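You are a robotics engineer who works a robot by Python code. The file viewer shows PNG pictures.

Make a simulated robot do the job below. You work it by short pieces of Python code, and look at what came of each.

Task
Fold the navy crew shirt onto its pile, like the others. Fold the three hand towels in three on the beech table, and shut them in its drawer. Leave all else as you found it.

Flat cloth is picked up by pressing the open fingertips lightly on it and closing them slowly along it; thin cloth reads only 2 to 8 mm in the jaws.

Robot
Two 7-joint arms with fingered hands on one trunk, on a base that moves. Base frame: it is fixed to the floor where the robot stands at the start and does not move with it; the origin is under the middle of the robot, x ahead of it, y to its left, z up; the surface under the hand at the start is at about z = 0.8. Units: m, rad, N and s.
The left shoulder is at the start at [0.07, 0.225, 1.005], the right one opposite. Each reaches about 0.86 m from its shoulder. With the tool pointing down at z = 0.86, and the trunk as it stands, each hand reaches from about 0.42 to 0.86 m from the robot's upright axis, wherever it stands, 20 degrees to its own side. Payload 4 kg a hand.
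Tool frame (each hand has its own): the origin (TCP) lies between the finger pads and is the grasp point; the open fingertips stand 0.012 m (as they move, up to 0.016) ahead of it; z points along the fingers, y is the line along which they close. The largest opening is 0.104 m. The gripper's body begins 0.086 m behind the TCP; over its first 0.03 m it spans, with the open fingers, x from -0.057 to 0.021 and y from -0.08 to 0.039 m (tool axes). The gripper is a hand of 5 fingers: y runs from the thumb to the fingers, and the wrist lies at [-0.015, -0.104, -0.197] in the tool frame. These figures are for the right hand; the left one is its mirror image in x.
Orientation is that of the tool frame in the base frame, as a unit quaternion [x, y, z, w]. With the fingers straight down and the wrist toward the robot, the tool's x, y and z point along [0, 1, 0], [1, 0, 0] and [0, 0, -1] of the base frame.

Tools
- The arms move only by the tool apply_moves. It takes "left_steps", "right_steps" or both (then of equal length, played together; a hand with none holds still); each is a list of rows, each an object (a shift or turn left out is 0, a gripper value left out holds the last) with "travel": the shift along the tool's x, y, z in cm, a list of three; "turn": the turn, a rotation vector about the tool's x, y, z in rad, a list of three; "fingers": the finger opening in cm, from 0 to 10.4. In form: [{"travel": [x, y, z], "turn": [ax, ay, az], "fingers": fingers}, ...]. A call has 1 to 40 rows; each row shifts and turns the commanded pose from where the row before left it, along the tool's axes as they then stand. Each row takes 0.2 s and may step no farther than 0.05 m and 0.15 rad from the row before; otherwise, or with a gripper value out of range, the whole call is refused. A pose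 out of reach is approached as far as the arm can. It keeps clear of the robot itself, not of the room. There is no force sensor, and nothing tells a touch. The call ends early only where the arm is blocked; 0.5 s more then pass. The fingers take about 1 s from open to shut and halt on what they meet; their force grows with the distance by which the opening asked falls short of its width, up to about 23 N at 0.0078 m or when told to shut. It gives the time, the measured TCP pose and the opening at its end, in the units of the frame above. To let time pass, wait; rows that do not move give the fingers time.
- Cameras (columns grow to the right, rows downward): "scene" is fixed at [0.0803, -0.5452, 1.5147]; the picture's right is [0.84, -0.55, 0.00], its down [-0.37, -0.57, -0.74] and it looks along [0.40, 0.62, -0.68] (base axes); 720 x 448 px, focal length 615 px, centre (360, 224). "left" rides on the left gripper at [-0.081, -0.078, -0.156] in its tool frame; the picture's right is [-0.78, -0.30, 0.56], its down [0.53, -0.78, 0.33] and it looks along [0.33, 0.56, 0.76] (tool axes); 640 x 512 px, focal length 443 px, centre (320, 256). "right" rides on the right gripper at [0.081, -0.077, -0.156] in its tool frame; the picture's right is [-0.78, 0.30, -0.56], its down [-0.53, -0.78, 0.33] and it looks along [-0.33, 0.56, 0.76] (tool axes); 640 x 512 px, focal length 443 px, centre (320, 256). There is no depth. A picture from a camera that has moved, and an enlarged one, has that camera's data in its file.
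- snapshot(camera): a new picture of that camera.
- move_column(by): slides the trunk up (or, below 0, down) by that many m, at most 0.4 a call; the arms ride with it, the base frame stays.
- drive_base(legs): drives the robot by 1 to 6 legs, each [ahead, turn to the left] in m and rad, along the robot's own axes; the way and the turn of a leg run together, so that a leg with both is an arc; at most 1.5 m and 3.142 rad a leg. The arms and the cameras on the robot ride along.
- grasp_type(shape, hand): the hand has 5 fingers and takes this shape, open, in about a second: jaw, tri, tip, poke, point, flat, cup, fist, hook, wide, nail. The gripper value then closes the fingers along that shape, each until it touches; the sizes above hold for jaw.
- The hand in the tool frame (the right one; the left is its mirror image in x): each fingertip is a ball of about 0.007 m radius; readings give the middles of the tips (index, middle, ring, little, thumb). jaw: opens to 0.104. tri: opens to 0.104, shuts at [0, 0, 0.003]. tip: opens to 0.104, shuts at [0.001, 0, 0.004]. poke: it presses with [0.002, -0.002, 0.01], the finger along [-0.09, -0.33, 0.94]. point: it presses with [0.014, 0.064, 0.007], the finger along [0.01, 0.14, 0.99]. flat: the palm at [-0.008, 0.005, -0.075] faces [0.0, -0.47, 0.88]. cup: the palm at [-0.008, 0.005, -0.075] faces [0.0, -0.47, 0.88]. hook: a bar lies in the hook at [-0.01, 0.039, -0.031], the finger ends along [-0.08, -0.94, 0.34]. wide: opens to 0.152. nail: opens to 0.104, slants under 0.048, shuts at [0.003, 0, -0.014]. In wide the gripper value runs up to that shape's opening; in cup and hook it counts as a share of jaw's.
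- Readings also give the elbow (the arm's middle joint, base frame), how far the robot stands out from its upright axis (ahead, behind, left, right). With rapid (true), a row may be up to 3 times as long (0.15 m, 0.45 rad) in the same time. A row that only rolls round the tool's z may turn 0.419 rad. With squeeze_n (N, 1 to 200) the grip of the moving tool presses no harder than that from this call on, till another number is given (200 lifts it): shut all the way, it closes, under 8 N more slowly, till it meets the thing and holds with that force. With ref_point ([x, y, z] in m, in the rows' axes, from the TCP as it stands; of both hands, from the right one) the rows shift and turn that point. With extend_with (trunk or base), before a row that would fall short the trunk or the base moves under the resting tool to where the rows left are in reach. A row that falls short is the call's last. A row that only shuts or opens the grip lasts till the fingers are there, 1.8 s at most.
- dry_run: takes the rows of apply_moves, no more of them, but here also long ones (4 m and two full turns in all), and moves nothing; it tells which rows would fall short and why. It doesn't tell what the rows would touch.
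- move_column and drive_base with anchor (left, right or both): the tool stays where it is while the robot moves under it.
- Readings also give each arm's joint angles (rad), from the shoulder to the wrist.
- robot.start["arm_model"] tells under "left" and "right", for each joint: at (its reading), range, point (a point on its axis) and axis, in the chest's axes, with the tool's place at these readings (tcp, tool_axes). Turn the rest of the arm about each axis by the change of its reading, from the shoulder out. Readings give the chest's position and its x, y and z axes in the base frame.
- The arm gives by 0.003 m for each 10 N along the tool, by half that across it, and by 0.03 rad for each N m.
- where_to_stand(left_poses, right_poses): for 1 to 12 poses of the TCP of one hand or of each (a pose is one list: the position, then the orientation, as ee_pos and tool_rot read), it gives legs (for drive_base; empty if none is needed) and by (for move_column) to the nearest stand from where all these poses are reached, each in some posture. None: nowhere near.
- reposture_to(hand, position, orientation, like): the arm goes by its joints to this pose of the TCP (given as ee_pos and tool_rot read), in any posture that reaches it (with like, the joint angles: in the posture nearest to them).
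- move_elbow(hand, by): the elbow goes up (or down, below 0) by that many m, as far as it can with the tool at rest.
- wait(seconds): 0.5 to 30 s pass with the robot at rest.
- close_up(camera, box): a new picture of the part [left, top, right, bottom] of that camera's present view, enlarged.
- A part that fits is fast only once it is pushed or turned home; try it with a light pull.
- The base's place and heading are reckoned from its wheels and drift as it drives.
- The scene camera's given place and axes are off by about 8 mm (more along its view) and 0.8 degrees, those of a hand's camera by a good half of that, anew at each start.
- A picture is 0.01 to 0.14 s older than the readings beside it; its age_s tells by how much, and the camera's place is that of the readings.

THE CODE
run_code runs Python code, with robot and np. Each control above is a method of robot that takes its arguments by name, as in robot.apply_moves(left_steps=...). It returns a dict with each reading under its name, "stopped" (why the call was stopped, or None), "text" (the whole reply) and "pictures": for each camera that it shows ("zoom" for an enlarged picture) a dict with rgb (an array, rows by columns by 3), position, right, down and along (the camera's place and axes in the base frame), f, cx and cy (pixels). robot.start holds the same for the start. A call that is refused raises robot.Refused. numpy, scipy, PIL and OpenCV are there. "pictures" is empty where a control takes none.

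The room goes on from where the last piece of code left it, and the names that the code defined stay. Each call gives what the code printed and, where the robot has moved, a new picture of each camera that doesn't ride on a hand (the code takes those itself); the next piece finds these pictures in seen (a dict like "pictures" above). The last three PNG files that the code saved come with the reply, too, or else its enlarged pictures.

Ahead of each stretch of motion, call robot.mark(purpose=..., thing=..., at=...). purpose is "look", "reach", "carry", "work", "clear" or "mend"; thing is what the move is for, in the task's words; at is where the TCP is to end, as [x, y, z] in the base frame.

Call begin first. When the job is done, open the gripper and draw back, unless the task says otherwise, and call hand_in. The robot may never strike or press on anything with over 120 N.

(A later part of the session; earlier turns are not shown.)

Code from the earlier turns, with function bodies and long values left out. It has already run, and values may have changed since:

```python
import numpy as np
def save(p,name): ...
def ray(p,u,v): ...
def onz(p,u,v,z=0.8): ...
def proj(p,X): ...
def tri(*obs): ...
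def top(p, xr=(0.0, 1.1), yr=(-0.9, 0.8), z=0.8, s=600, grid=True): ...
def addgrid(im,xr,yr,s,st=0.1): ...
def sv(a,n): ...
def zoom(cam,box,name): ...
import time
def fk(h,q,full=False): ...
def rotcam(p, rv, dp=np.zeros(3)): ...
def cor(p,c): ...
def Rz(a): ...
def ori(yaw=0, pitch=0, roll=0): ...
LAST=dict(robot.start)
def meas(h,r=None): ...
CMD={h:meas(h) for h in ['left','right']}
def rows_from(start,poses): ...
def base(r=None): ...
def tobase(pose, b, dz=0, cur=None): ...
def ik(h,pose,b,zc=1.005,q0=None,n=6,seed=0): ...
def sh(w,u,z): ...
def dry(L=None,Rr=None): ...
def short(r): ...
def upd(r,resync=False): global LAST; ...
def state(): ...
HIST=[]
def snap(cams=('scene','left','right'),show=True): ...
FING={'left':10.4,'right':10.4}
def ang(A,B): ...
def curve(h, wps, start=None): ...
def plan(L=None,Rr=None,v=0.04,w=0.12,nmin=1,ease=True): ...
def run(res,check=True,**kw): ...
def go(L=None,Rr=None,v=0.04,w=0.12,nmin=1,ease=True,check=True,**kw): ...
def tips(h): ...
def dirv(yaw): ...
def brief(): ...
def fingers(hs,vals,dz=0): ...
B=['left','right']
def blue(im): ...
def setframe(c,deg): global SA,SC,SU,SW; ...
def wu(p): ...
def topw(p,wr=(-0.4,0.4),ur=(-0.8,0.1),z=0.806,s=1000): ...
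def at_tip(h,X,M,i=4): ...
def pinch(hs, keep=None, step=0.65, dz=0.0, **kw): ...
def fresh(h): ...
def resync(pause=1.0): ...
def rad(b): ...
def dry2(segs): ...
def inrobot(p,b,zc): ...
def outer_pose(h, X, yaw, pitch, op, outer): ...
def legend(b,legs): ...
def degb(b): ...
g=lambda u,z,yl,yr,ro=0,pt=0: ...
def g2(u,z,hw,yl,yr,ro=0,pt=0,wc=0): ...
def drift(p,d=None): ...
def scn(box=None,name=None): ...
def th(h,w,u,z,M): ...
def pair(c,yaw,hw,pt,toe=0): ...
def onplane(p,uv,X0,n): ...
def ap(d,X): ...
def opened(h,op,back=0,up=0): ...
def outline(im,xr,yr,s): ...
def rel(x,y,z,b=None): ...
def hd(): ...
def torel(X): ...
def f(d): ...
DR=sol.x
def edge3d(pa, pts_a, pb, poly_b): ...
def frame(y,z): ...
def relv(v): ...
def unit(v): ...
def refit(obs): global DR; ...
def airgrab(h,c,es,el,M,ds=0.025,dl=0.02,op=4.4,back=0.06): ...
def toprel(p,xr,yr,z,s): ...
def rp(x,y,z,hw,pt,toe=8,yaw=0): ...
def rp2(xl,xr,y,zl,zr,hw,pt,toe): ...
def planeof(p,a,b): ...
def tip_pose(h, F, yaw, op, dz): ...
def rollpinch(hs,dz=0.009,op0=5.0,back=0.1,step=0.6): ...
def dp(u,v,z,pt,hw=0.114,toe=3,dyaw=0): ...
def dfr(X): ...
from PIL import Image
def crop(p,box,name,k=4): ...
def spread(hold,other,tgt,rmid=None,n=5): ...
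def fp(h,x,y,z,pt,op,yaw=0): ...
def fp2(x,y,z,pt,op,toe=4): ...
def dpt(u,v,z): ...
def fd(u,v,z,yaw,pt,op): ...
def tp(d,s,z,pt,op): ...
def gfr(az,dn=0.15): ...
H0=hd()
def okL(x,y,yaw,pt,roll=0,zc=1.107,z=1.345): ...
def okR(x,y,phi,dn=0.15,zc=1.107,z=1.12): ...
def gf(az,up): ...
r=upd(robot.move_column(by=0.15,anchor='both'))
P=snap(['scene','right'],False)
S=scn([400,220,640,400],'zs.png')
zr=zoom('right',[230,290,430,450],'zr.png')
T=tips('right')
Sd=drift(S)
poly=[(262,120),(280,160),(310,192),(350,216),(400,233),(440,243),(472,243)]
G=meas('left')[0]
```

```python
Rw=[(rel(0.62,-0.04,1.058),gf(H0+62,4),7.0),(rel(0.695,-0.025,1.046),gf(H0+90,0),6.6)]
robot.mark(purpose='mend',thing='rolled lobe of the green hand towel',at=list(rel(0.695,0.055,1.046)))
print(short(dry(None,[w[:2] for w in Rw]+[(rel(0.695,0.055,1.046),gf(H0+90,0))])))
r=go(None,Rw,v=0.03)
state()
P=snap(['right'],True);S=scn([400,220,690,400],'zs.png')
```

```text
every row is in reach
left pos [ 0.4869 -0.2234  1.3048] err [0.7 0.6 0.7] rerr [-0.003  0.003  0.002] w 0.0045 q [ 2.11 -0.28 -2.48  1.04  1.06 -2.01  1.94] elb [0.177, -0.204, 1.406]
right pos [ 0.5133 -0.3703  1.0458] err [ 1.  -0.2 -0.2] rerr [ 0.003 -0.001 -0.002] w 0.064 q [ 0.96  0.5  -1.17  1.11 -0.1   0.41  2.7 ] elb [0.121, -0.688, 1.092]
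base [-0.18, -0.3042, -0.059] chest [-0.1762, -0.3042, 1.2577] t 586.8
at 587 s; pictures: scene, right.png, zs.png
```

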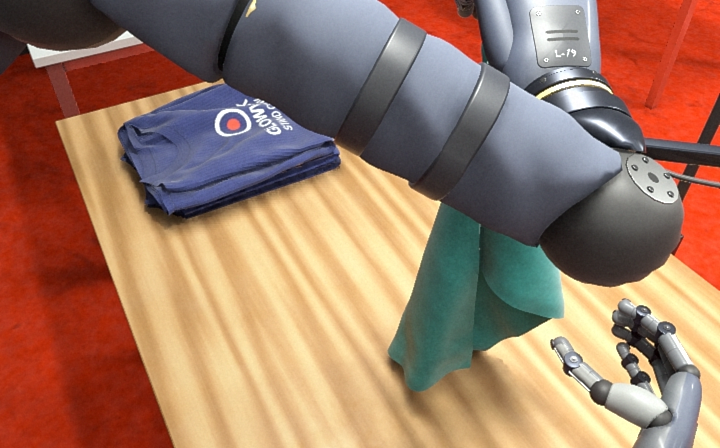

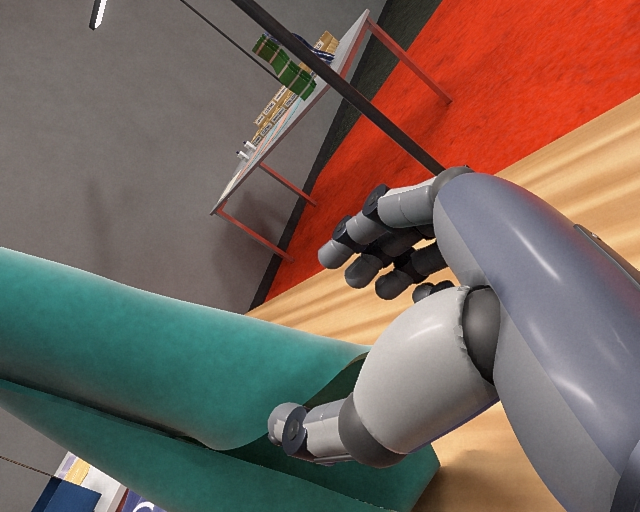

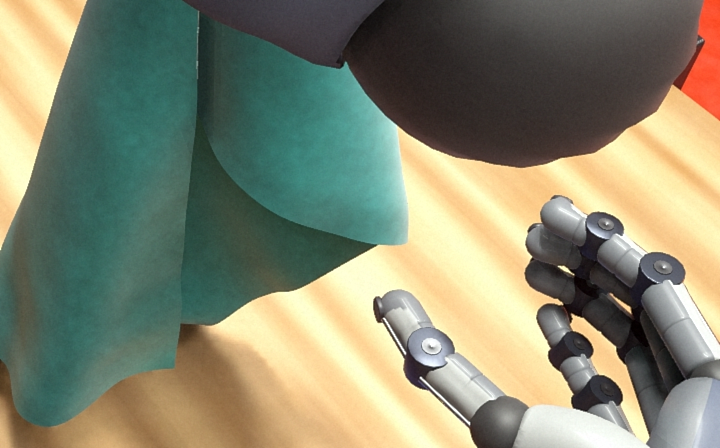

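```python
Sd=drift(S);poly=[(208,135),(225,175),(255,203),(295,224),(340,237),(380,244),(406,243)]
print(np.round(proj(Sd,tips('right')[4])),np.round(proj(Sd,tips('right')[0])))
for X,e in edge3d(P['right'],[(200,440),(230,449),(262,437),(310,398),(345,368),(364,352)],Sd,poly): print(np.round(torel(X),3),round(e,1))
tgt=rel(0.694,0.056,1.046);Mg=gf(H0+90,0)
r=go(None,[(tgt,Mg,6.4)],v=0.02)
P=snap(['right'],False);save(P['right'],'a.png')
r=run({'right':[(tgt,Mg,f) for f in [5.0,3.6,2.3,1.1,0.0]]+[(tgt,Mg,None)]},check=False)
brief()
P=snap(['right'],True)
```

```text
[404. 310.] [564. 217.]
[0.646 0.002 1.067] 0.2
[0.662 0.095 1.017] 0.3
[0.664 0.033 1.028] 0.2
[0.689 0.023 1.014] 0.4
[0.715 0.025 0.997] 2.6
[0.736 0.035 0.981] 18.1
l cmdz 1.3041 err [0.9 0.8 0.7] rerr [-3.  3.  2.] w 0.0045 tipz [1.3063 1.3036 1.3016 1.2982] tooltipz [ 4.2  3.8 -0.1 -1.1]
r cmdz 1.0460 err [ 0.9  0.7 -0.6] rerr [ 3. -1. -2.] w 0.0141 tipz [1.0447 1.0272 1.0101 1.0414] tooltipz [ 3.6  1.7 -0.2 -2.2]
at 592 s; pictures: scene, a.png, right.png
```

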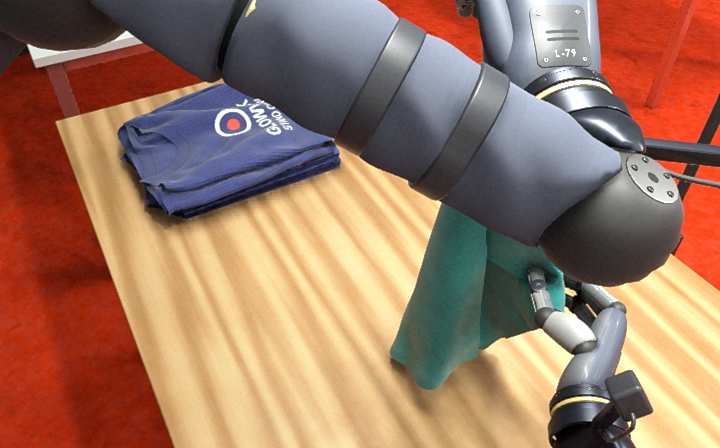

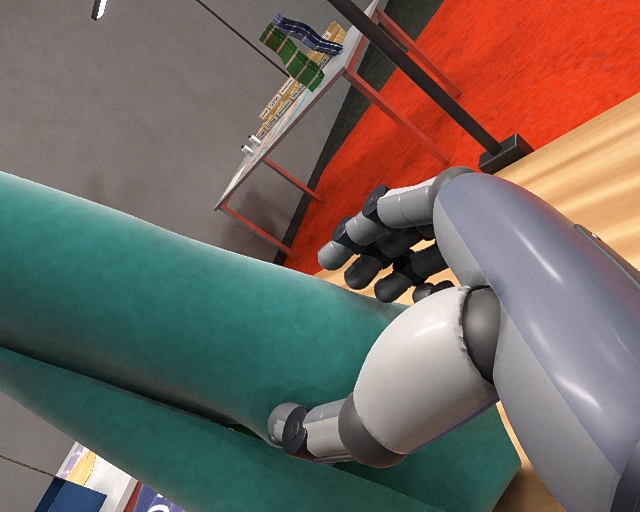

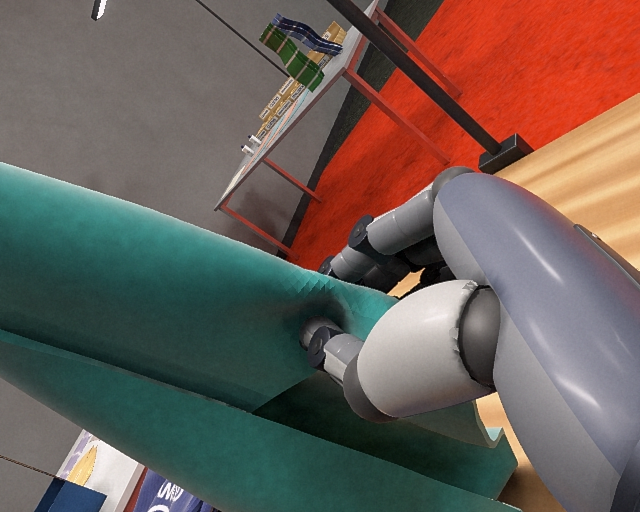

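```python
hwP=0.134
tgtp=rp(0.71,0.03,1.25,hwP,35,4,yaw=20)
W=spread('left','right',tgtp)
rest=[rp(0.74,0.04,1.18,hwP,32,4,20),rp(0.60,-0.012,1.06,hwP,15,4,20),rp(0.47,-0.062,0.985,hwP,0,4,20),rp(0.55,-0.035,0.915,hwP,-8,4,20),rp(0.62,-0.008,0.845,hwP,-15,4,20)]
print(short(dry(W['left']+[x[0] for x in rest],W['right']+[x[1] for x in rest])))
robot.mark(purpose='mend',thing='unroll the green hand towel',at=list(tgtp[1][0]))
r=go(W['left'],W['right'],v=0.025,w=0.1)
state()
P=snap(['left','right'],True)
```

```text
every row is in reach
left pos [ 0.4933 -0.1873  1.2505] err [1.1 0.3 0.5] rerr [-0.002 -0.005  0.005] w 0.0043 q [ 2.24  0.5  -2.13  1.83  0.78 -1.28  1.81] elb [0.153, 0.047, 1.434]
right pos [ 0.5701 -0.4443  1.2497] err [ 1.2  0.1 -0.3] rerr [-0.001  0.     0.002] w 0.0025 q [ 2.3   0.34 -2.56  1.39  0.14 -0.11  2.33] elb [0.121, -0.645, 1.455]
base [-0.18, -0.3041, -0.059] chest [-0.1759, -0.3041, 1.2575] t 599.0
at 600 s; pictures: scene, left.png, right.png
```

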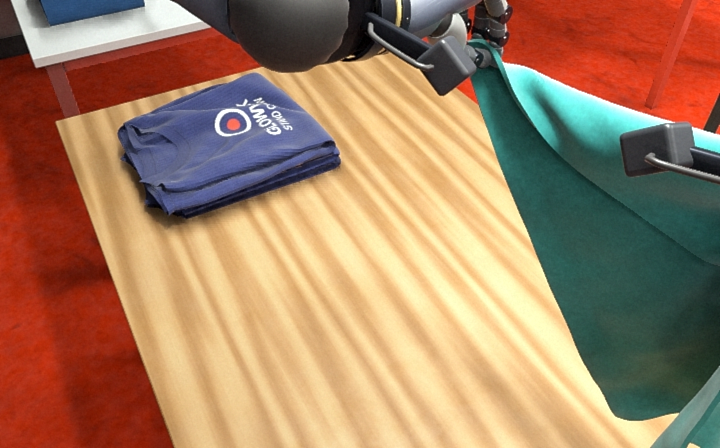

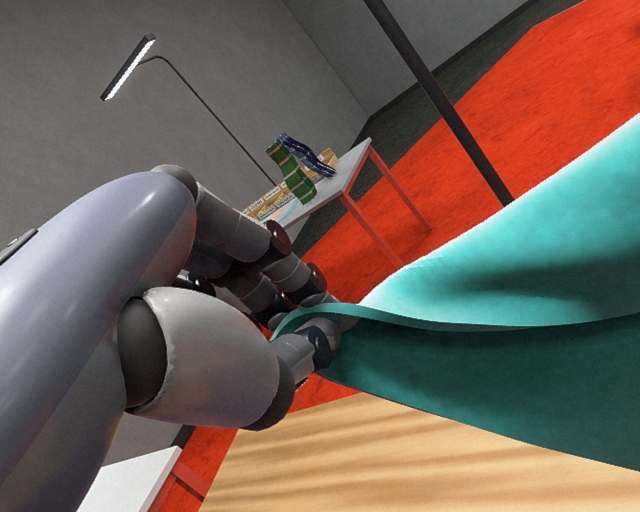

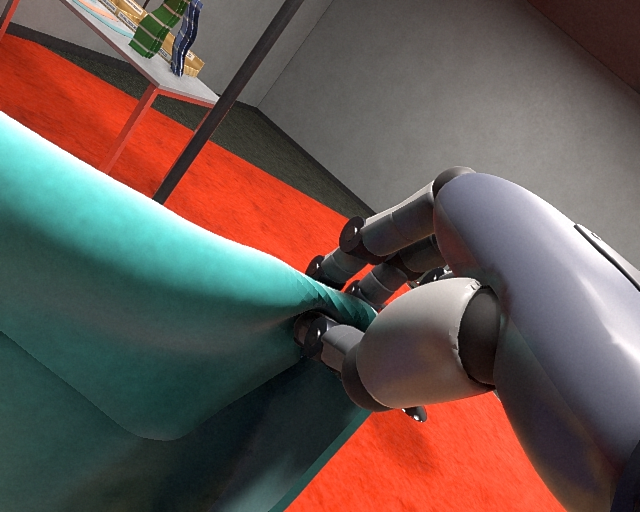

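```python
zr=zoom('right',[40,330,300,512],'zr.png');S=scn([470,20,720,300],'zs.png')
Sd=drift(S)
for X,e in edge3d(P['right'],[(2,332),(70,382),(130,432),(160,440),(190,434),(250,392)],P['left'],[(380,316),(450,325),(520,326),(580,320),(638,313),(800,290)]): print(np.round(torel(X),3),round(e,1))
```

```text
[0.773 0.036 1.111] 0.0
[0.844 0.014 1.038] 0.6
[ 0.945 -0.032  0.932] 0.3
[ 1.185 -0.046  0.7  ] 0.0
[ 1.448 -0.075  0.499] 21.3
[ 1.554 -0.116  0.626] 106.0
at 601 s; pictures: zr.png, zs.png
```

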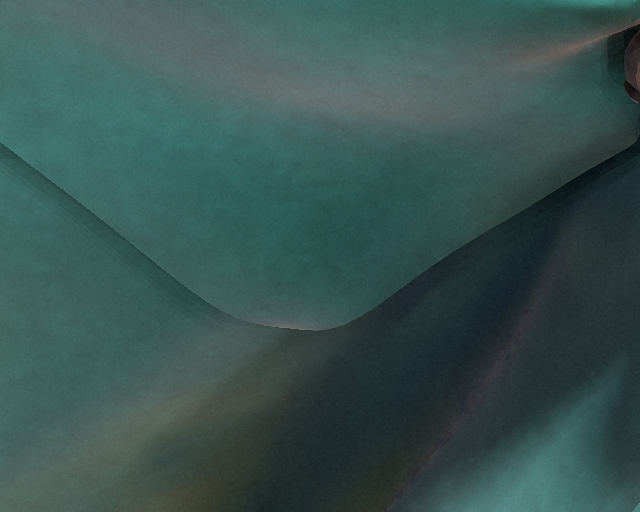

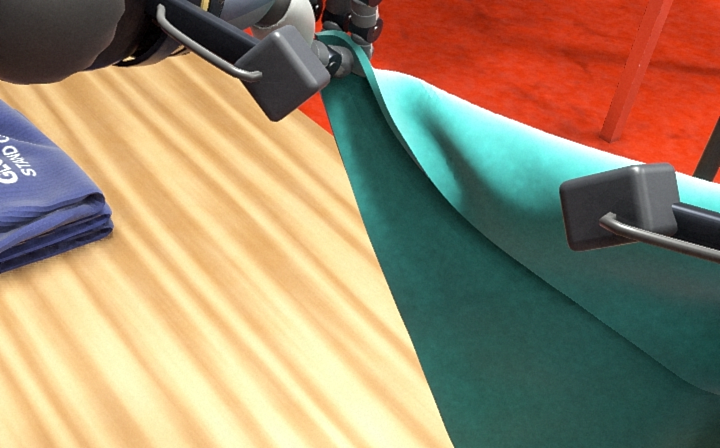

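```python
n20=dirv(H0+20);c0=(meas('left')[0]+meas('right')[0])/2
for off in (0,0.02,0.04): print(np.round(torel(onplane(P['right'],(160,440),c0+n20*off,n20)),3))
path=[rp(0.76,0.05,1.17,hwP,32,4,20),rp(0.61,-0.005,1.07,hwP,15,4,20),rp(0.475,-0.055,1.01,hwP,0,4,20)]
robot.mark(purpose='mend',thing='lay the green hand towel so that its corner lies free',at=list(path[-1][1][0]))
r=go([w[0] for w in path],[w[1] for w in path],v=0.028)
state()
P=snap(['left','right'],True)
```

```text
[ 0.749 -0.074  1.159]
[ 0.77  -0.073  1.137]
[ 0.791 -0.071  1.115]
left pos [ 0.2532 -0.2599  1.0106] err [ 0.6 -1.3  0.6] rerr [0.001 0.002 0.006] w 0.0043 q [ 1.87  0.38 -2.03  2.26  1.03 -1.51  2.24] elb [0.214, 0.005, 1.34]
right pos [ 0.3299 -0.515   1.0104] err [0.6 0.4 0.4] rerr [0.004 0.002 0.006] w 0.0018 q [ 2.14  0.81 -2.46  2.07  1.03 -0.57  1.13] elb [0.075, -0.775, 1.37]
base [-0.18, -0.3041, -0.059] chest [-0.1762, -0.3046, 1.2563] t 606.3
at 607 s; pictures: scene, left.png, right.png
```

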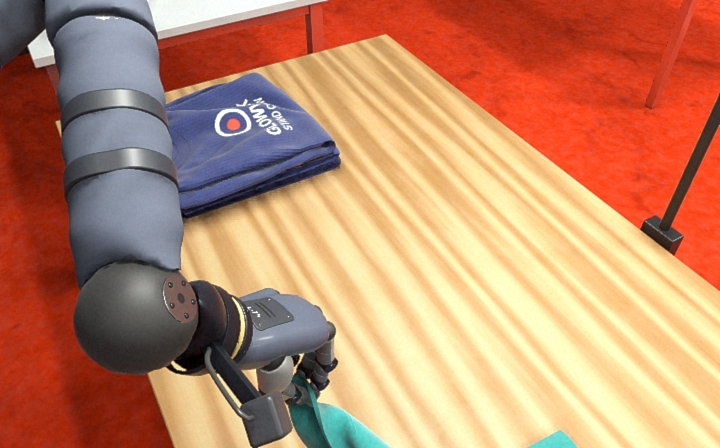

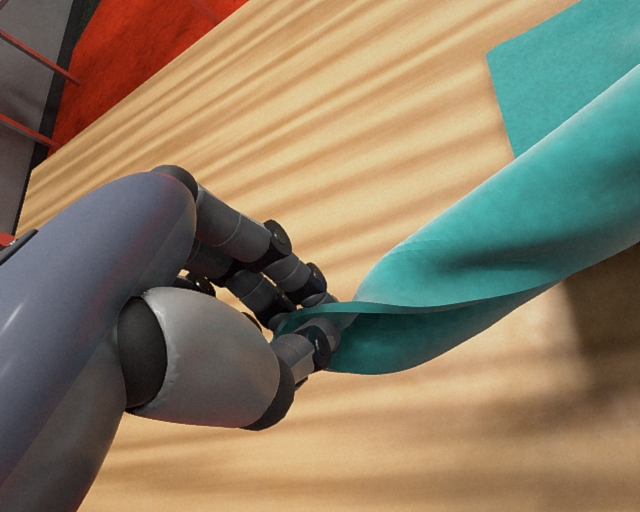

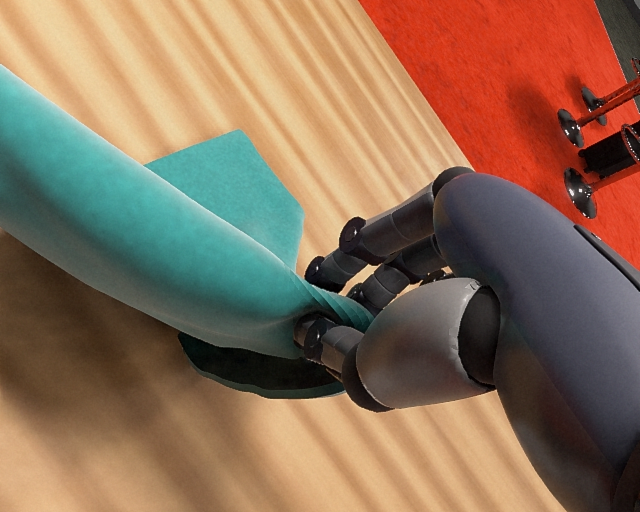

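```python
zr=zoom('right',[100,250,400,450],'zr.png');zl=zoom('left',[380,180,640,390],'zl.png')
im=np.asarray(zr['rgb']).astype(float);Image.fromarray((255*(im/255)**0.5).astype(np.uint8)).save('zr.png')
for uv in [(240,130),(305,212),(145,165),(180,337),(200,372),(270,397)]: print(uv,np.round(torel(onz(P['right'],*uv,0.805)),3))
print(np.round(torel(onz(P['left'],486,55,0.805)),3))
for z in (0.95,0.9,0.85): print(z,[np.round(proj(P[h],rel(0.495,-0.11,z))) for h in B])
```

```text
(240, 130) [ 0.737 -0.015  0.805]
(305, 212) [ 0.743 -0.126  0.805]
(145, 165) [ 0.621 -0.01   0.805]
(180, 337) [ 0.551 -0.151  0.805]
(200, 372) [ 0.547 -0.183  0.805]
(270, 397) [ 0.581 -0.24   0.805]
[ 0.74  -0.015  0.805]
0.95 [array([767., 114.]), array([129., 281.])]
0.9 [array([745., 173.]), array([109., 307.])]
0.85 [array([730., 214.]), array([ 95., 326.])]
at 607 s; pictures: zl.png, zr.png
```

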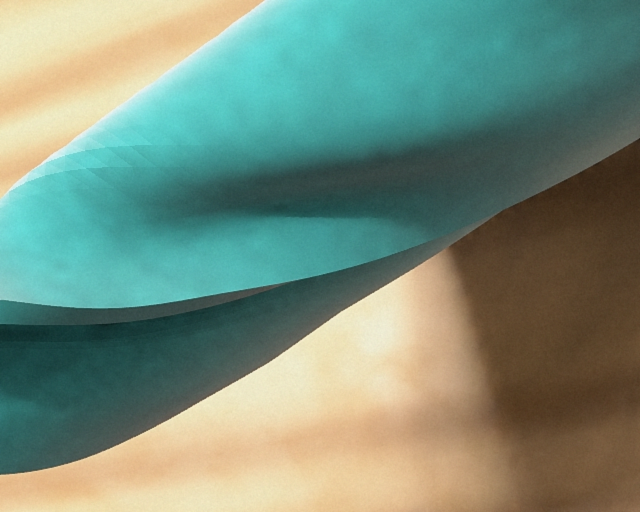

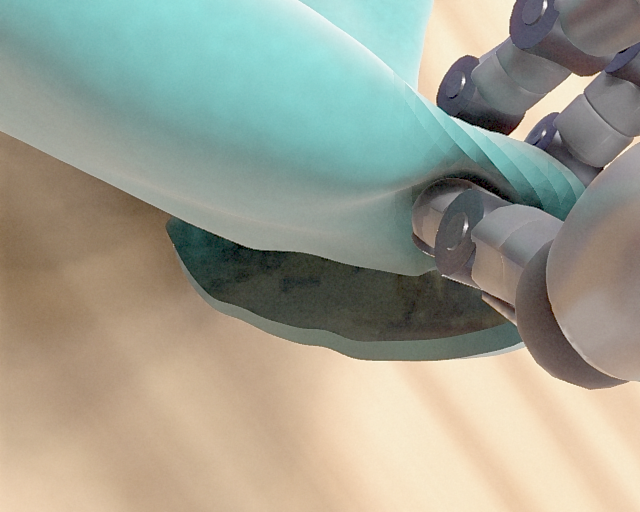

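```python
w=rp(0.475,-0.055,0.99,hwP+0.004,24,4,20)
r=go([w[0]],[w[1]],v=0.02,w=0.1)
state()
P=snap(['left','right'],True)
```

```text
left pos [ 0.2522 -0.256   0.9908] err [ 0.7 -1.2  0.8] rerr [-0.001  0.003  0.003] w 0.0042 q [ 1.76  0.13 -2.23  2.33  0.67 -1.9   2.6 ] elb [0.233, -0.076, 1.305]
right pos [ 0.3309 -0.5187  0.9902] err [0.5 0.5 0.2] rerr [ 0.003  0.001 -0.   ] w 0.0 q [ 1.55  1.15 -2.02  2.21  0.06 -0.64  1.52] elb [0.013, -0.835, 1.245]
base [-0.1801, -0.3041, -0.059] chest [-0.1762, -0.3041, 1.2562] t 609.2
at 609 s; pictures: scene, left.png, right.png
```

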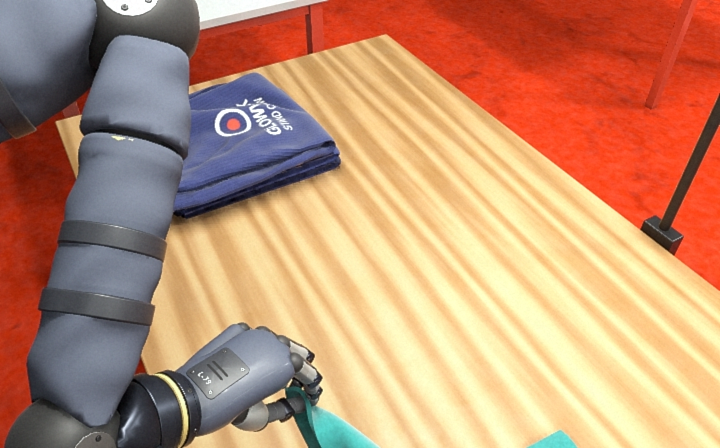

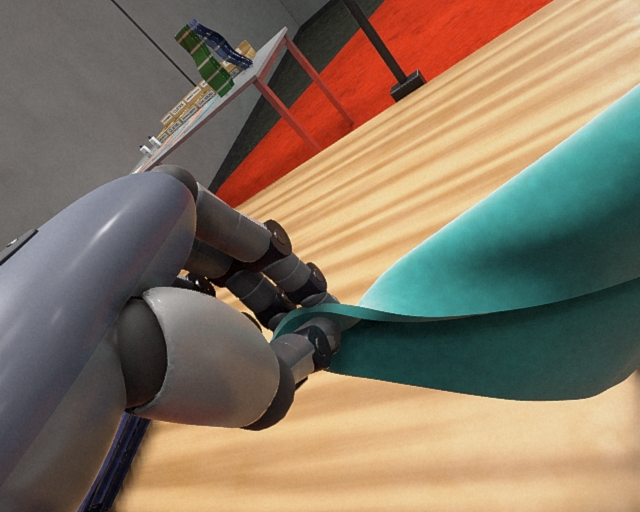

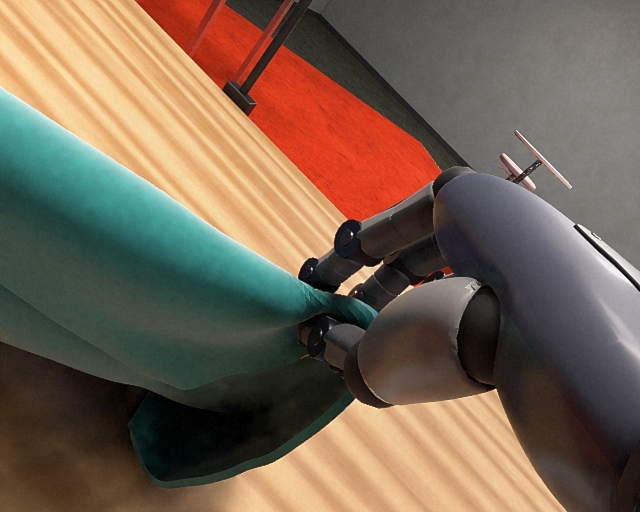

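```python
zr=zoom('right',[60,280,380,500],'zr.png')
im=np.asarray(zr['rgb']).astype(float);Image.fromarray((255*(im/255)**0.55).astype(np.uint8)).save('zr.png')
c0=(meas('left')[0]+meas('right')[0])/2
for off in (0,0.02,0.04,0.06): print(off,np.round(torel(onplane(P['right'],(185,388),c0+n20*off,n20)),3))
for uv in [(2,342),(150,390),(130,425),(165,487),(260,460)]: print(uv,np.round(torel(onz(P['right'],*uv,0.81)),3))
print(torel(meas('right')[0]),torel(meas('left')[0]))
```

```text
0 [ 0.514 -0.16   0.92 ]
0.02 [ 0.535 -0.159  0.894]
0.04 [ 0.556 -0.158  0.868]
0.06 [ 0.577 -0.157  0.842]
(2, 342) [ 0.527 -0.057  0.81 ]
(150, 390) [ 0.579 -0.14   0.81 ]
(130, 425) [ 0.551 -0.15   0.81 ]
(165, 487) [ 0.539 -0.195  0.81 ]
(260, 460) [ 0.607 -0.237  0.81 ]
[ 0.523 -0.184  0.99 ] [0.429 0.074 0.991]
at 609 s; pictures: zr.png
```

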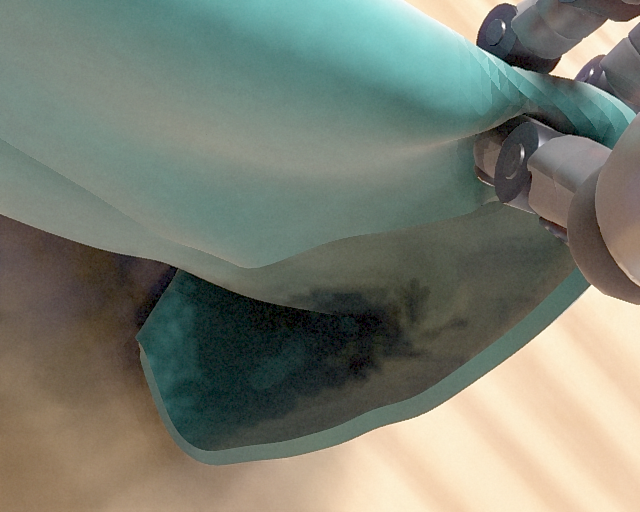

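```python
def pr2(xr,yr,zr_,az,zl,pt,d=0.272):
    Rr=rel(xr,yr,zr_);dz=zl-zr_;dh=np.sqrt(d*d-dz*dz);L=Rr+dirv(H0+az)*dh+[0,0,dz]
    yaw=H0+az-90
    return (L,ori(yaw-4,pt)),(Rr,ori(yaw+4,pt))
p1=[pr2(0.475,-0.14,0.955,102,0.96,16),pr2(0.435,-0.10,0.912,95,0.925,8)]
p2=[pr2(0.475,-0.10,0.885,95,0.905,12),pr2(0.525,-0.10,0.858,96,0.89,16),pr2(0.565,-0.10,0.84,98,0.88,18)]
print(short(dry([w[0] for w in p1+p2],[w[1] for w in p1+p2])))
r=go([w[0] for w in p1],[w[1] for w in p1],v=0.02)
brief()
P=snap(['left','right'],True)
```

```text
every row is in reach
l cmdz 0.9250 err [ 0.  -1.1  0.2] rerr [-6. -2.  6.] w 0.0040 tipz [0.9157 0.9155 0.9187 0.9188] tooltipz [ 4.2  3.6 -0.1 -0.7]
r cmdz 0.9120 err [0.4 0.1 0. ] rerr [ 3. -1. -0.] w 0.0000 tipz [0.9013 0.9026 0.9054 0.9044] tooltipz [ 5.3  3.2 -0.3  0.5]
at 612 s; pictures: scene, left.png, right.png
```

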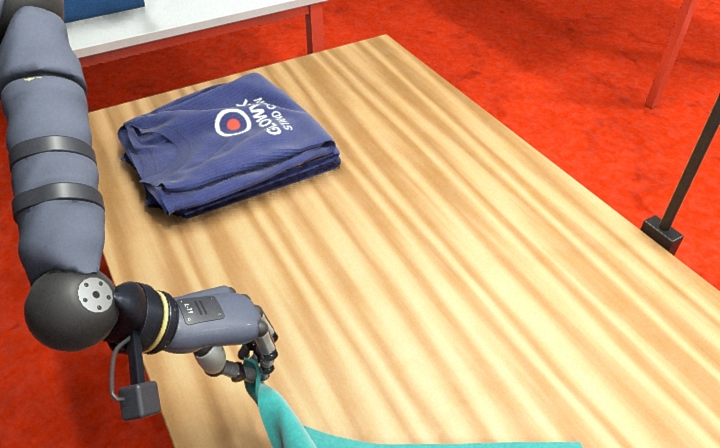

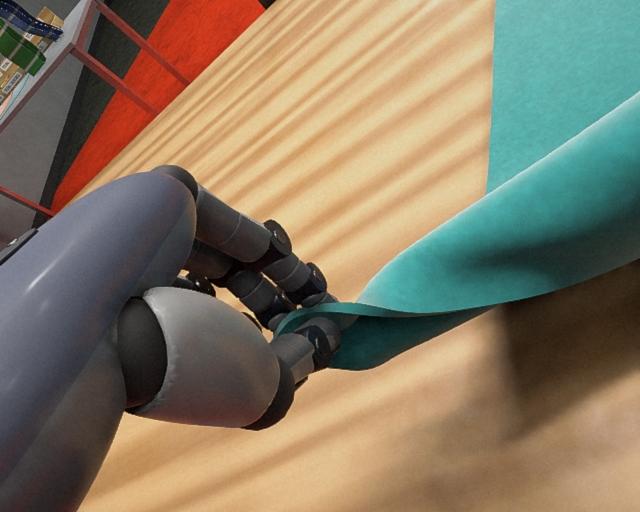

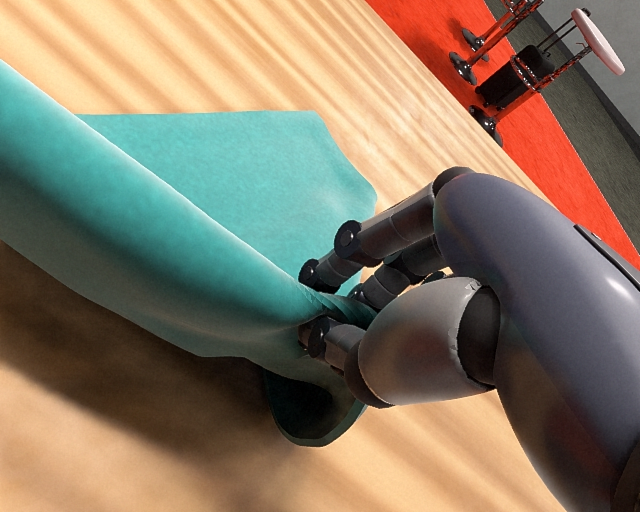

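```python
p2=[pr2(0.465,-0.10,0.89,95,0.908,12),pr2(0.52,-0.10,0.862,96,0.892,18),pr2(0.575,-0.10,0.845,98,0.885,22)]
r=go([w[0] for w in p2],[w[1] for w in p2],v=0.018)
brief()
P=snap(['left','right'],True)
```

```text
l cmdz 0.8850 err [ 0.2 -0.   0. ] rerr [-6. -0.  5.] w 0.0040 tipz [0.8784 0.877  0.8794 0.8785] tooltipz [ 4.2  3.6 -0.1 -0.7]
r cmdz 0.8450 err [0.2 0.7 0.5] rerr [-1.  2.  1.] w 0.0000 tipz [0.8376 0.8378 0.8392 0.8376] tooltipz [ 5.3  3.2 -0.3  0.5]
at 616 s; pictures: scene, left.png, right.png
```

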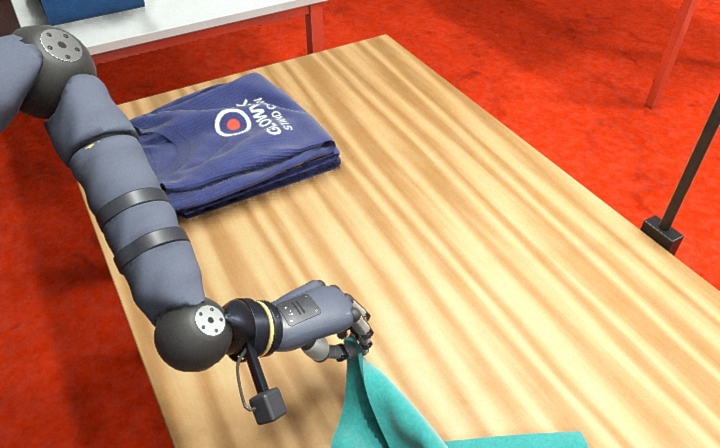

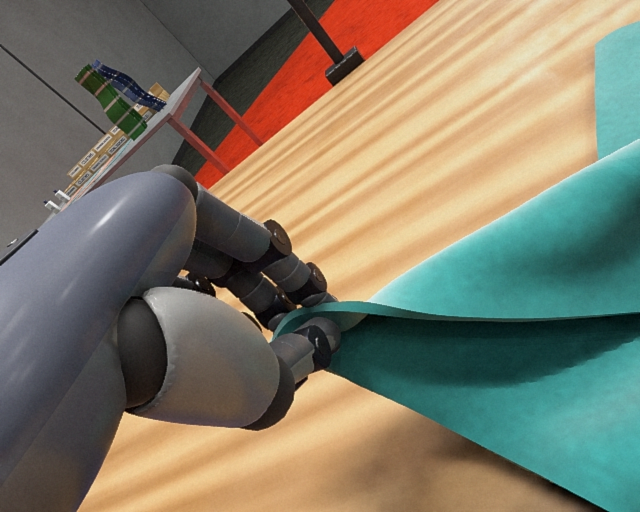

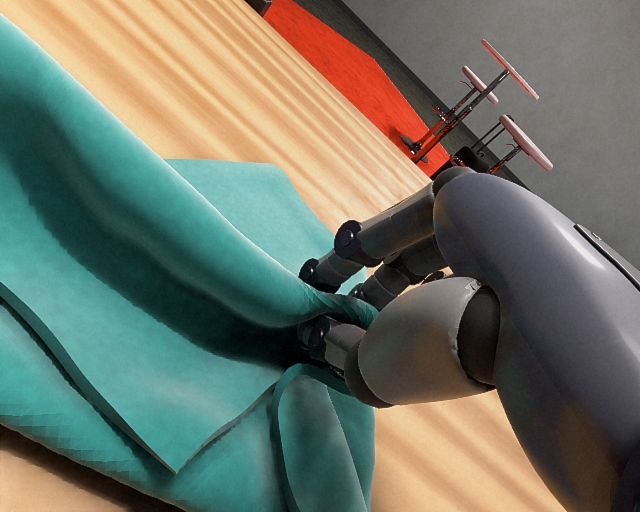

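```python
Pa=P
print([np.round(torel(onz(P['right'],175,474,z)),3) for z in (0.81,0.82,0.83)])
p,M=CMD['right']
robot.mark(purpose='reach',thing='second corner of the green hand towel',at=list(rel(0.50,-0.06,0.83)))
r=go(None,[(p+[0,0,0.004],M,4.0)],nmin=3,ease=False)
r=go(None,[(p+[-0.01,0,0.04],M,4.0),(rel(0.49,-0.085,0.885),ori(H0-8,24),4.0)],v=0.025)
brief()
P=snap(['left','right'],True)
```

```text
[array([ 0.514, -0.083,  0.81 ]), array([ 0.508, -0.08 ,  0.82 ]), array([ 0.503, -0.078,  0.83 ])]
l cmdz 0.8850 err [ 0.4  0.4 -0.2] rerr [-6. -0.  5.] w 0.0040 tipz [0.8782 0.8768 0.8792 0.8783] tooltipz [ 4.2  3.6 -0.1 -0.7]
r cmdz 0.8850 err [0.2 1.1 0.2] rerr [ 4.  5. -2.] w 0.0385 tipz [0.8842 0.8853 0.8898 0.8643] tooltipz [ 5.1  4.1 -0.4  3. ]
at 619 s; pictures: scene, left.png, right.png
```

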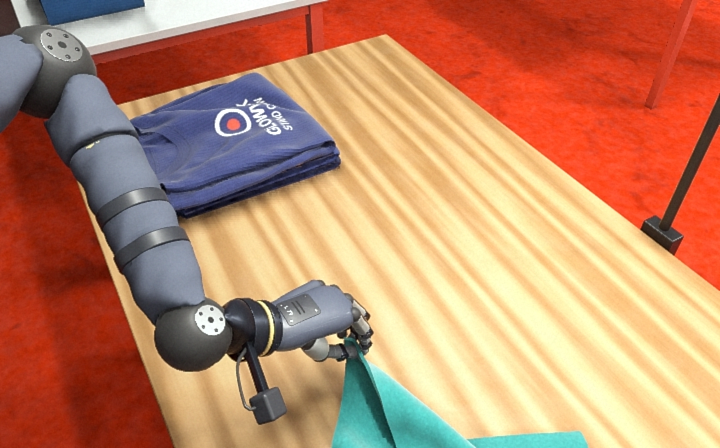

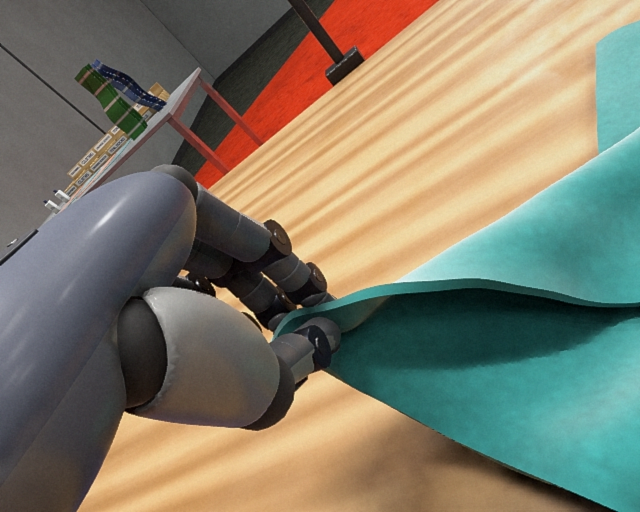

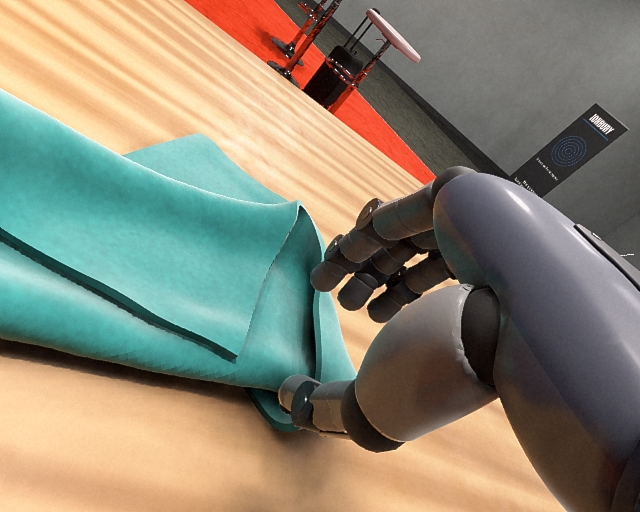

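```python
import inspect
Pold=P
P=snap()
state()
print(torel(meas('left')[0]),torel(meas('right')[0]))
print(tri((Pa['right'],175,474),(P['right'],236,358)))
X=tri((Pa['right'],175,474),(P['right'],236,358))[0];print(torel(X))
print(torel(Pa['right']['position']),torel(P['right']['position']))
```

```text
left pos [ 0.3667 -0.1693  0.8848] err [ 0.4  0.4 -0.2] rerr [-0.006 -0.     0.005] w 0.004 q [ 1.36  0.72 -2.13  2.02 -0.03 -1.29  2.04] elb [0.17, 0.106, 1.193]
right pos [ 0.3043 -0.4167  0.8852] err [0.2 1.1 0.2] rerr [ 0.004  0.005 -0.002] w 0.0385 q [ 1.14  0.51 -1.94  2.05 -0.06 -1.66  1.97] elb [0.139, -0.691, 1.125]
base [-0.18, -0.3041, -0.059] chest [-0.1761, -0.3036, 1.2575] t 618.8
[0.538 0.167 0.885] [ 0.49  -0.084  0.885]
(array([ 0.31678529, -0.40760206,  0.8367786 ]), [array([ -1.1, -13.7]), array([3.1, 6.7])])
[ 0.502 -0.074  0.837]
[ 0.431 -0.047  0.96 ] [0.37  0.014 0.996]
at 619 s; pictures: scene.png, left.png, right.png
```

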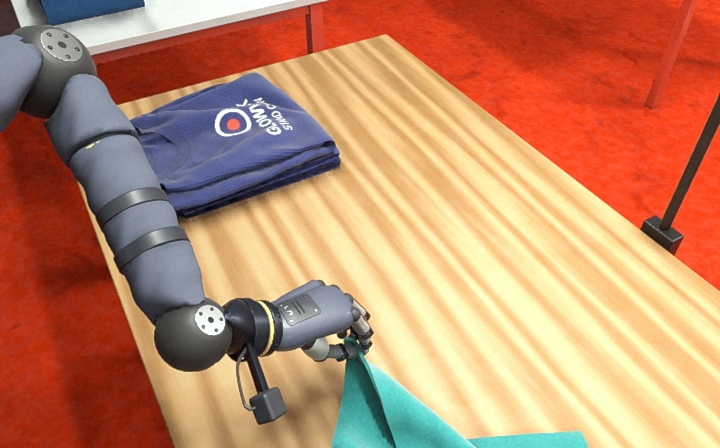

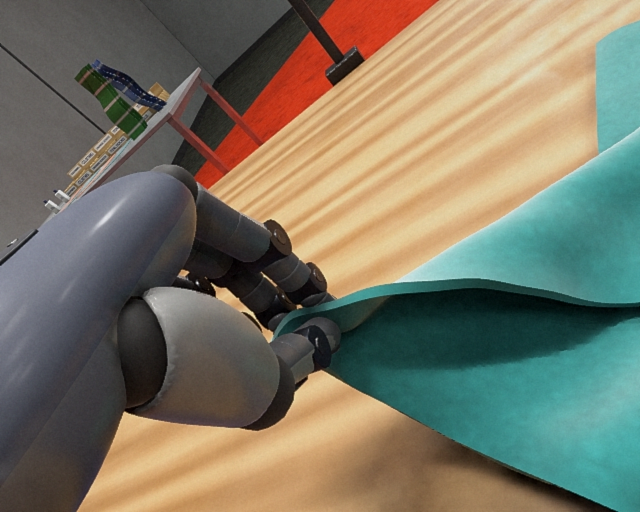

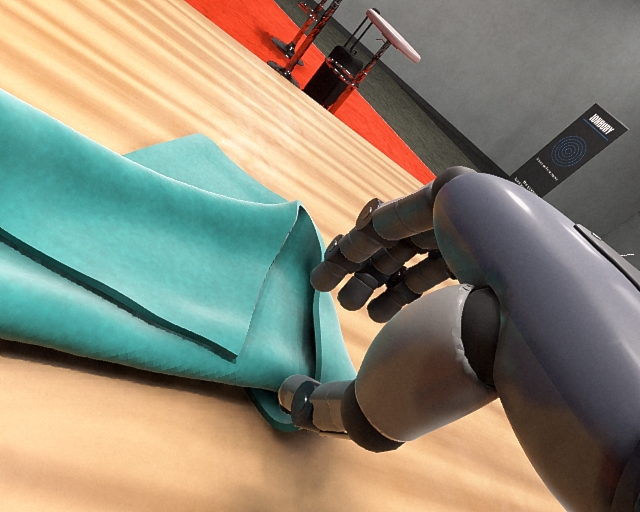

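```python
save(Pa['right'],'a.png')
zp=zoom('right',[0,180,360,468],'b.png')
print(proj(P['left'],X),proj(P['scene'],X))
for z in [0.81,0.82,0.83,0.84]:
    print(z,torel(onz(P['right'],236,358,z)),torel(onz(Pa['right'],175,474,z)))
print(len(HIST))
for Hh in HIST[-8:]:
    if 'right' in Hh: print(torel(Hh['right']['position']))
```

```text
[1374.6635002   105.65803349] [484.38370277 536.08951557]
0.81 [ 0.528 -0.087  0.81 ] [ 0.514 -0.083  0.81 ]
0.82 [ 0.519 -0.081  0.82 ] [ 0.508 -0.08   0.82 ]
0.83 [ 0.511 -0.076  0.83 ] [ 0.503 -0.078  0.83 ]
0.84 [ 0.502 -0.07   0.84 ] [ 0.497 -0.076  0.84 ]
145
[ 0.617 -0.099  1.126]
[ 0.585 -0.084  1.332]
[ 0.419 -0.139  1.166]
[ 0.368 -0.165  1.101]
[ 0.326 -0.036  1.056]
[ 0.431 -0.047  0.96 ]
[0.37  0.014 0.996]
[0.37  0.014 0.996]
at 619 s; pictures: a.png, b.png
```

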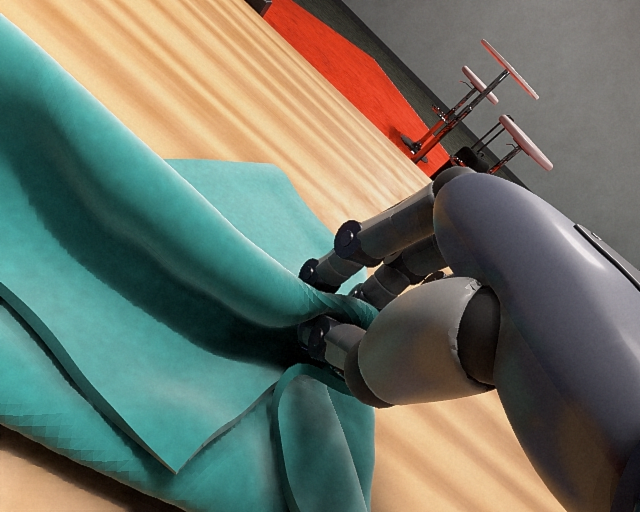

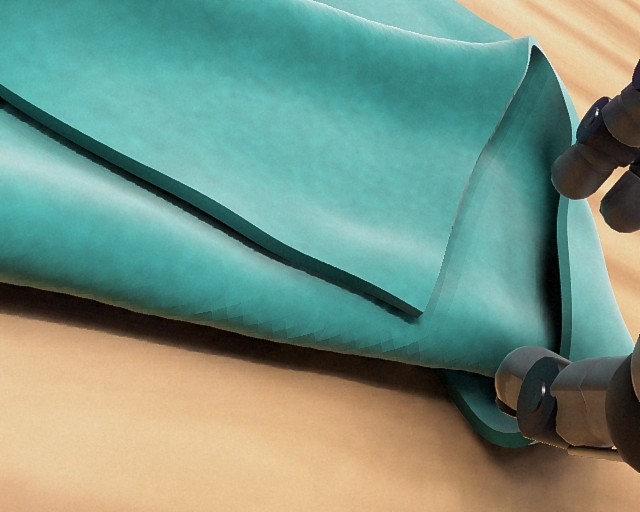

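```python
for z in [0.825,0.835,0.845]:
    print(z,[torel(onz(P['right'],u,v,z)) for u,v in [(236,361),(180,331),(120,300),(60,263),(2,235),(250,310),(270,265),(300,207)]])
print('outline',[torel(onz(P['right'],u,v,0.808)) for u,v in [(2,338),(120,362),(250,388)]])
print('corner C',torel(onz(P['right'],278,431,0.802)))
print([torel(t) for t in tips('right')])
print(np.array(LAST['right_fingertips']))
print(FING, H0, hd())
print([torel(t) for t in tips('left')])
```

```text
0.825 [array([ 0.513, -0.079,  0.825]), array([ 0.518, -0.046,  0.825]), array([ 0.522, -0.014,  0.825]), array([0.529, 0.016, 0.825]), array([0.53 , 0.041, 0.825]), array([ 0.553, -0.085,  0.825]), array([ 0.602, -0.098,  0.825]), array([ 0.699, -0.127,  0.825])]
0.835 [array([ 0.505, -0.073,  0.835]), array([ 0.509, -0.042,  0.835]), array([ 0.513, -0.012,  0.835]), array([0.519, 0.016, 0.835]), array([0.521, 0.039, 0.835]), array([ 0.542, -0.079,  0.835]), array([ 0.588, -0.091,  0.835]), array([ 0.68 , -0.119,  0.835])]
0.845 [array([ 0.497, -0.068,  0.845]), array([ 0.501, -0.039,  0.845]), array([ 0.504, -0.011,  0.845]), array([0.51 , 0.016, 0.845]), array([0.512, 0.038, 0.845]), array([ 0.531, -0.073,  0.845]), array([ 0.575, -0.085,  0.845]), array([ 0.661, -0.111,  0.845])]
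outline [array([0.495, 0.02 , 0.808]), array([ 0.502, -0.027,  0.808]), array([ 0.513, -0.098,  0.808])]
corner C [ 0.497 -0.122  0.802]
[array([ 0.517, -0.081,  0.891]), array([ 0.515, -0.098,  0.892]), array([ 0.512, -0.114,  0.897]), array([ 0.507, -0.13 ,  0.908]), array([ 0.466, -0.081,  0.871])]
[[ 0.0063  0.0266  0.0051]
 [-0.0105  0.0271  0.0041]
 [-0.0268  0.0282 -0.0004]
 [-0.0432  0.0303 -0.0121]
 [-0.0002 -0.0277  0.003 ]]
{'left': 0.0, 'right': 4.0} -3.3804509912718568 -3.3804509912718568
[array([0.55 , 0.161, 0.885]), array([0.544, 0.178, 0.884]), array([0.539, 0.195, 0.886]), array([0.536, 0.21 , 0.898]), array([0.537, 0.163, 0.885])]
at 619 s; pictures: none, as the robot has not moved
```

```python
def thumbpose(h,T,yaw,pt,op,roll=0):
    M=ori(yaw,pt,roll);t=np.array([0,-(op/200+0.0077),0.003])
    return (np.array(T)-M@t,M,op)
g=thumbpose('right',rel(0.479,-0.048,0.832),H0-8,28,4.0)
print(torel(g[0]))
robot.mark(purpose='reach',thing='green hand towel, second corner',at=list(g[0]))
P0=P
r=go(None,[g],v=0.02)
time.sleep(0.5)
P=snap(('right','left'))
brief();print([torel(t) for t in tips('right')])
```

```text
[ 0.502 -0.051  0.848]
l cmdz 0.8850 err [ 0.4  0.3 -0.1] rerr [-6. -0.  5.] w 0.0040 tipz [0.8783 0.8769 0.8793 0.8784] tooltipz [ 4.2  3.6 -0.1 -0.7]
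r cmdz 0.8477 err [0.5 0.9 0.6] rerr [-1. -1. -2.] w 0.0385 tipz [0.8493 0.8504 0.8549 0.8256] tooltipz [ 5.1  4.1 -0.4  3. ]
[array([ 0.529, -0.048,  0.856]), array([ 0.526, -0.064,  0.857]), array([ 0.523, -0.08 ,  0.862]), array([ 0.517, -0.096,  0.873]), array([ 0.479, -0.047,  0.833])]
at 620 s; pictures: scene, right.png, left.png
```

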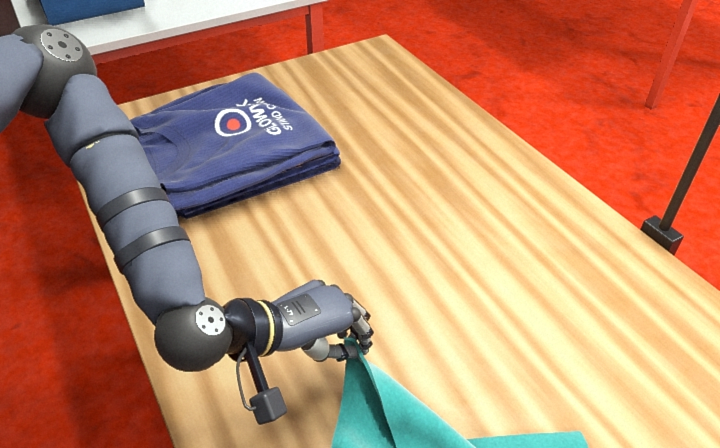

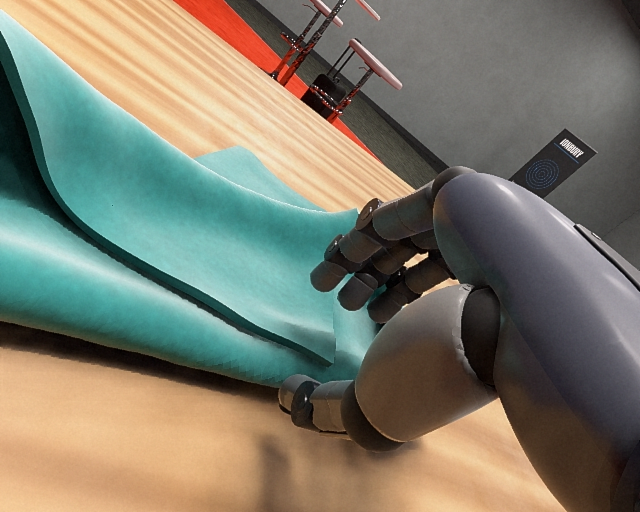

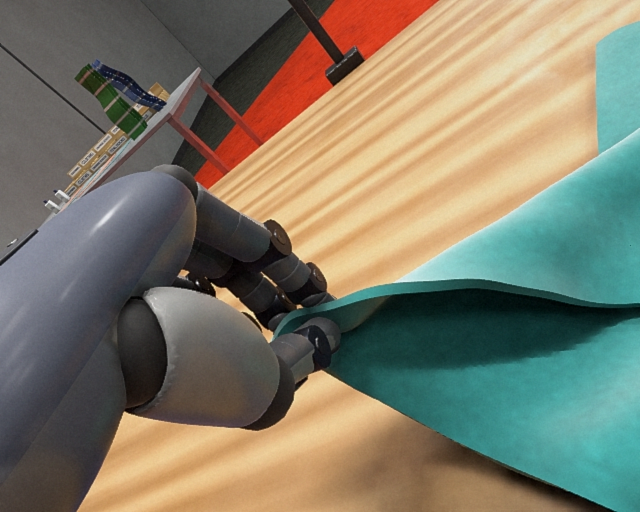

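```python
crop(P['right'],(270,310,370,390),'a.png',8)
crop(P0['right'],(180,310,280,390),'b.png',8)
X,e=tri((P0['right'],236,360),(P['right'],333,364));print(torel(X),e)
```

```text
[ 0.51  -0.075  0.831] [array([-0.2, -1.9]), array([0.4, 1.9])]
at 620 s; pictures: a.png, b.png
```

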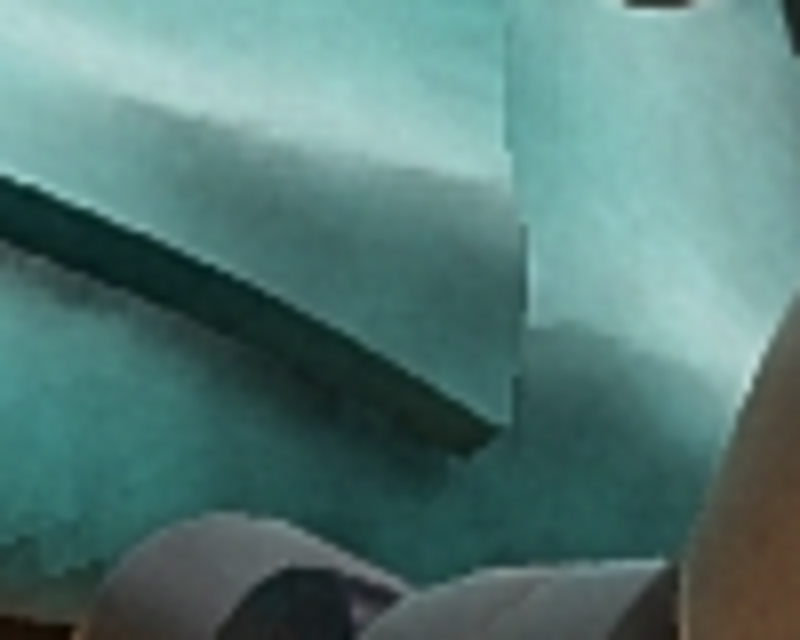

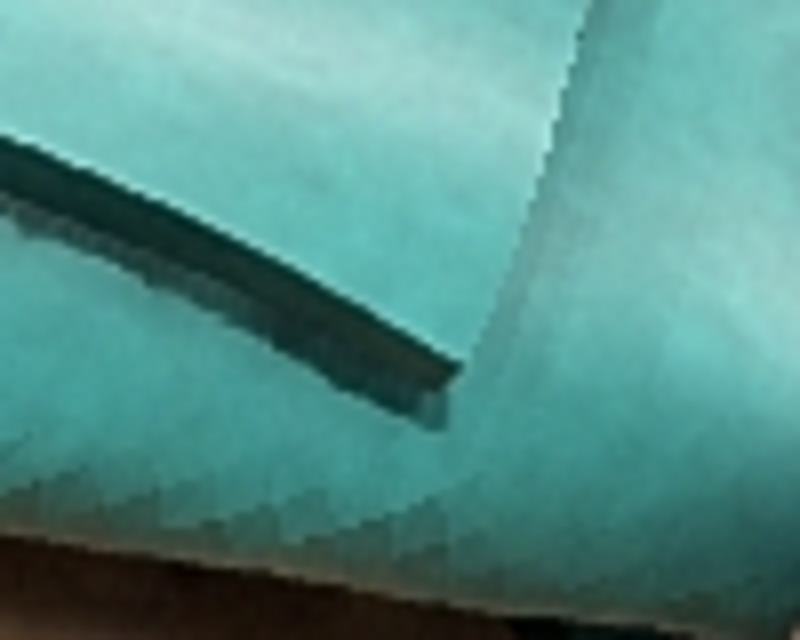

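```python
X,e=tri((P0['right'],238,355.9),(P['right'],333.1,363.5));print(torel(X),e)
X,e=tri((P0['right'],235.2,359),(P['right'],328.2,367.5));print(torel(X),e)
print(proj(P['right'],tips('right')).round(0))
crop(P['right'],(140,240,400,440),'a.png',3)
```

```text
[ 0.514 -0.078  0.828] [array([ 0. , -0.2]), array([0. , 0.2])]
[ 0.516 -0.079  0.823] [array([ 0. , -0.2]), array([-0. ,  0.1])]
[[319. 283.]
 [348. 299.]
 [380. 312.]
 [422. 319.]
 [294. 401.]]
at 620 s; pictures: a.png
```

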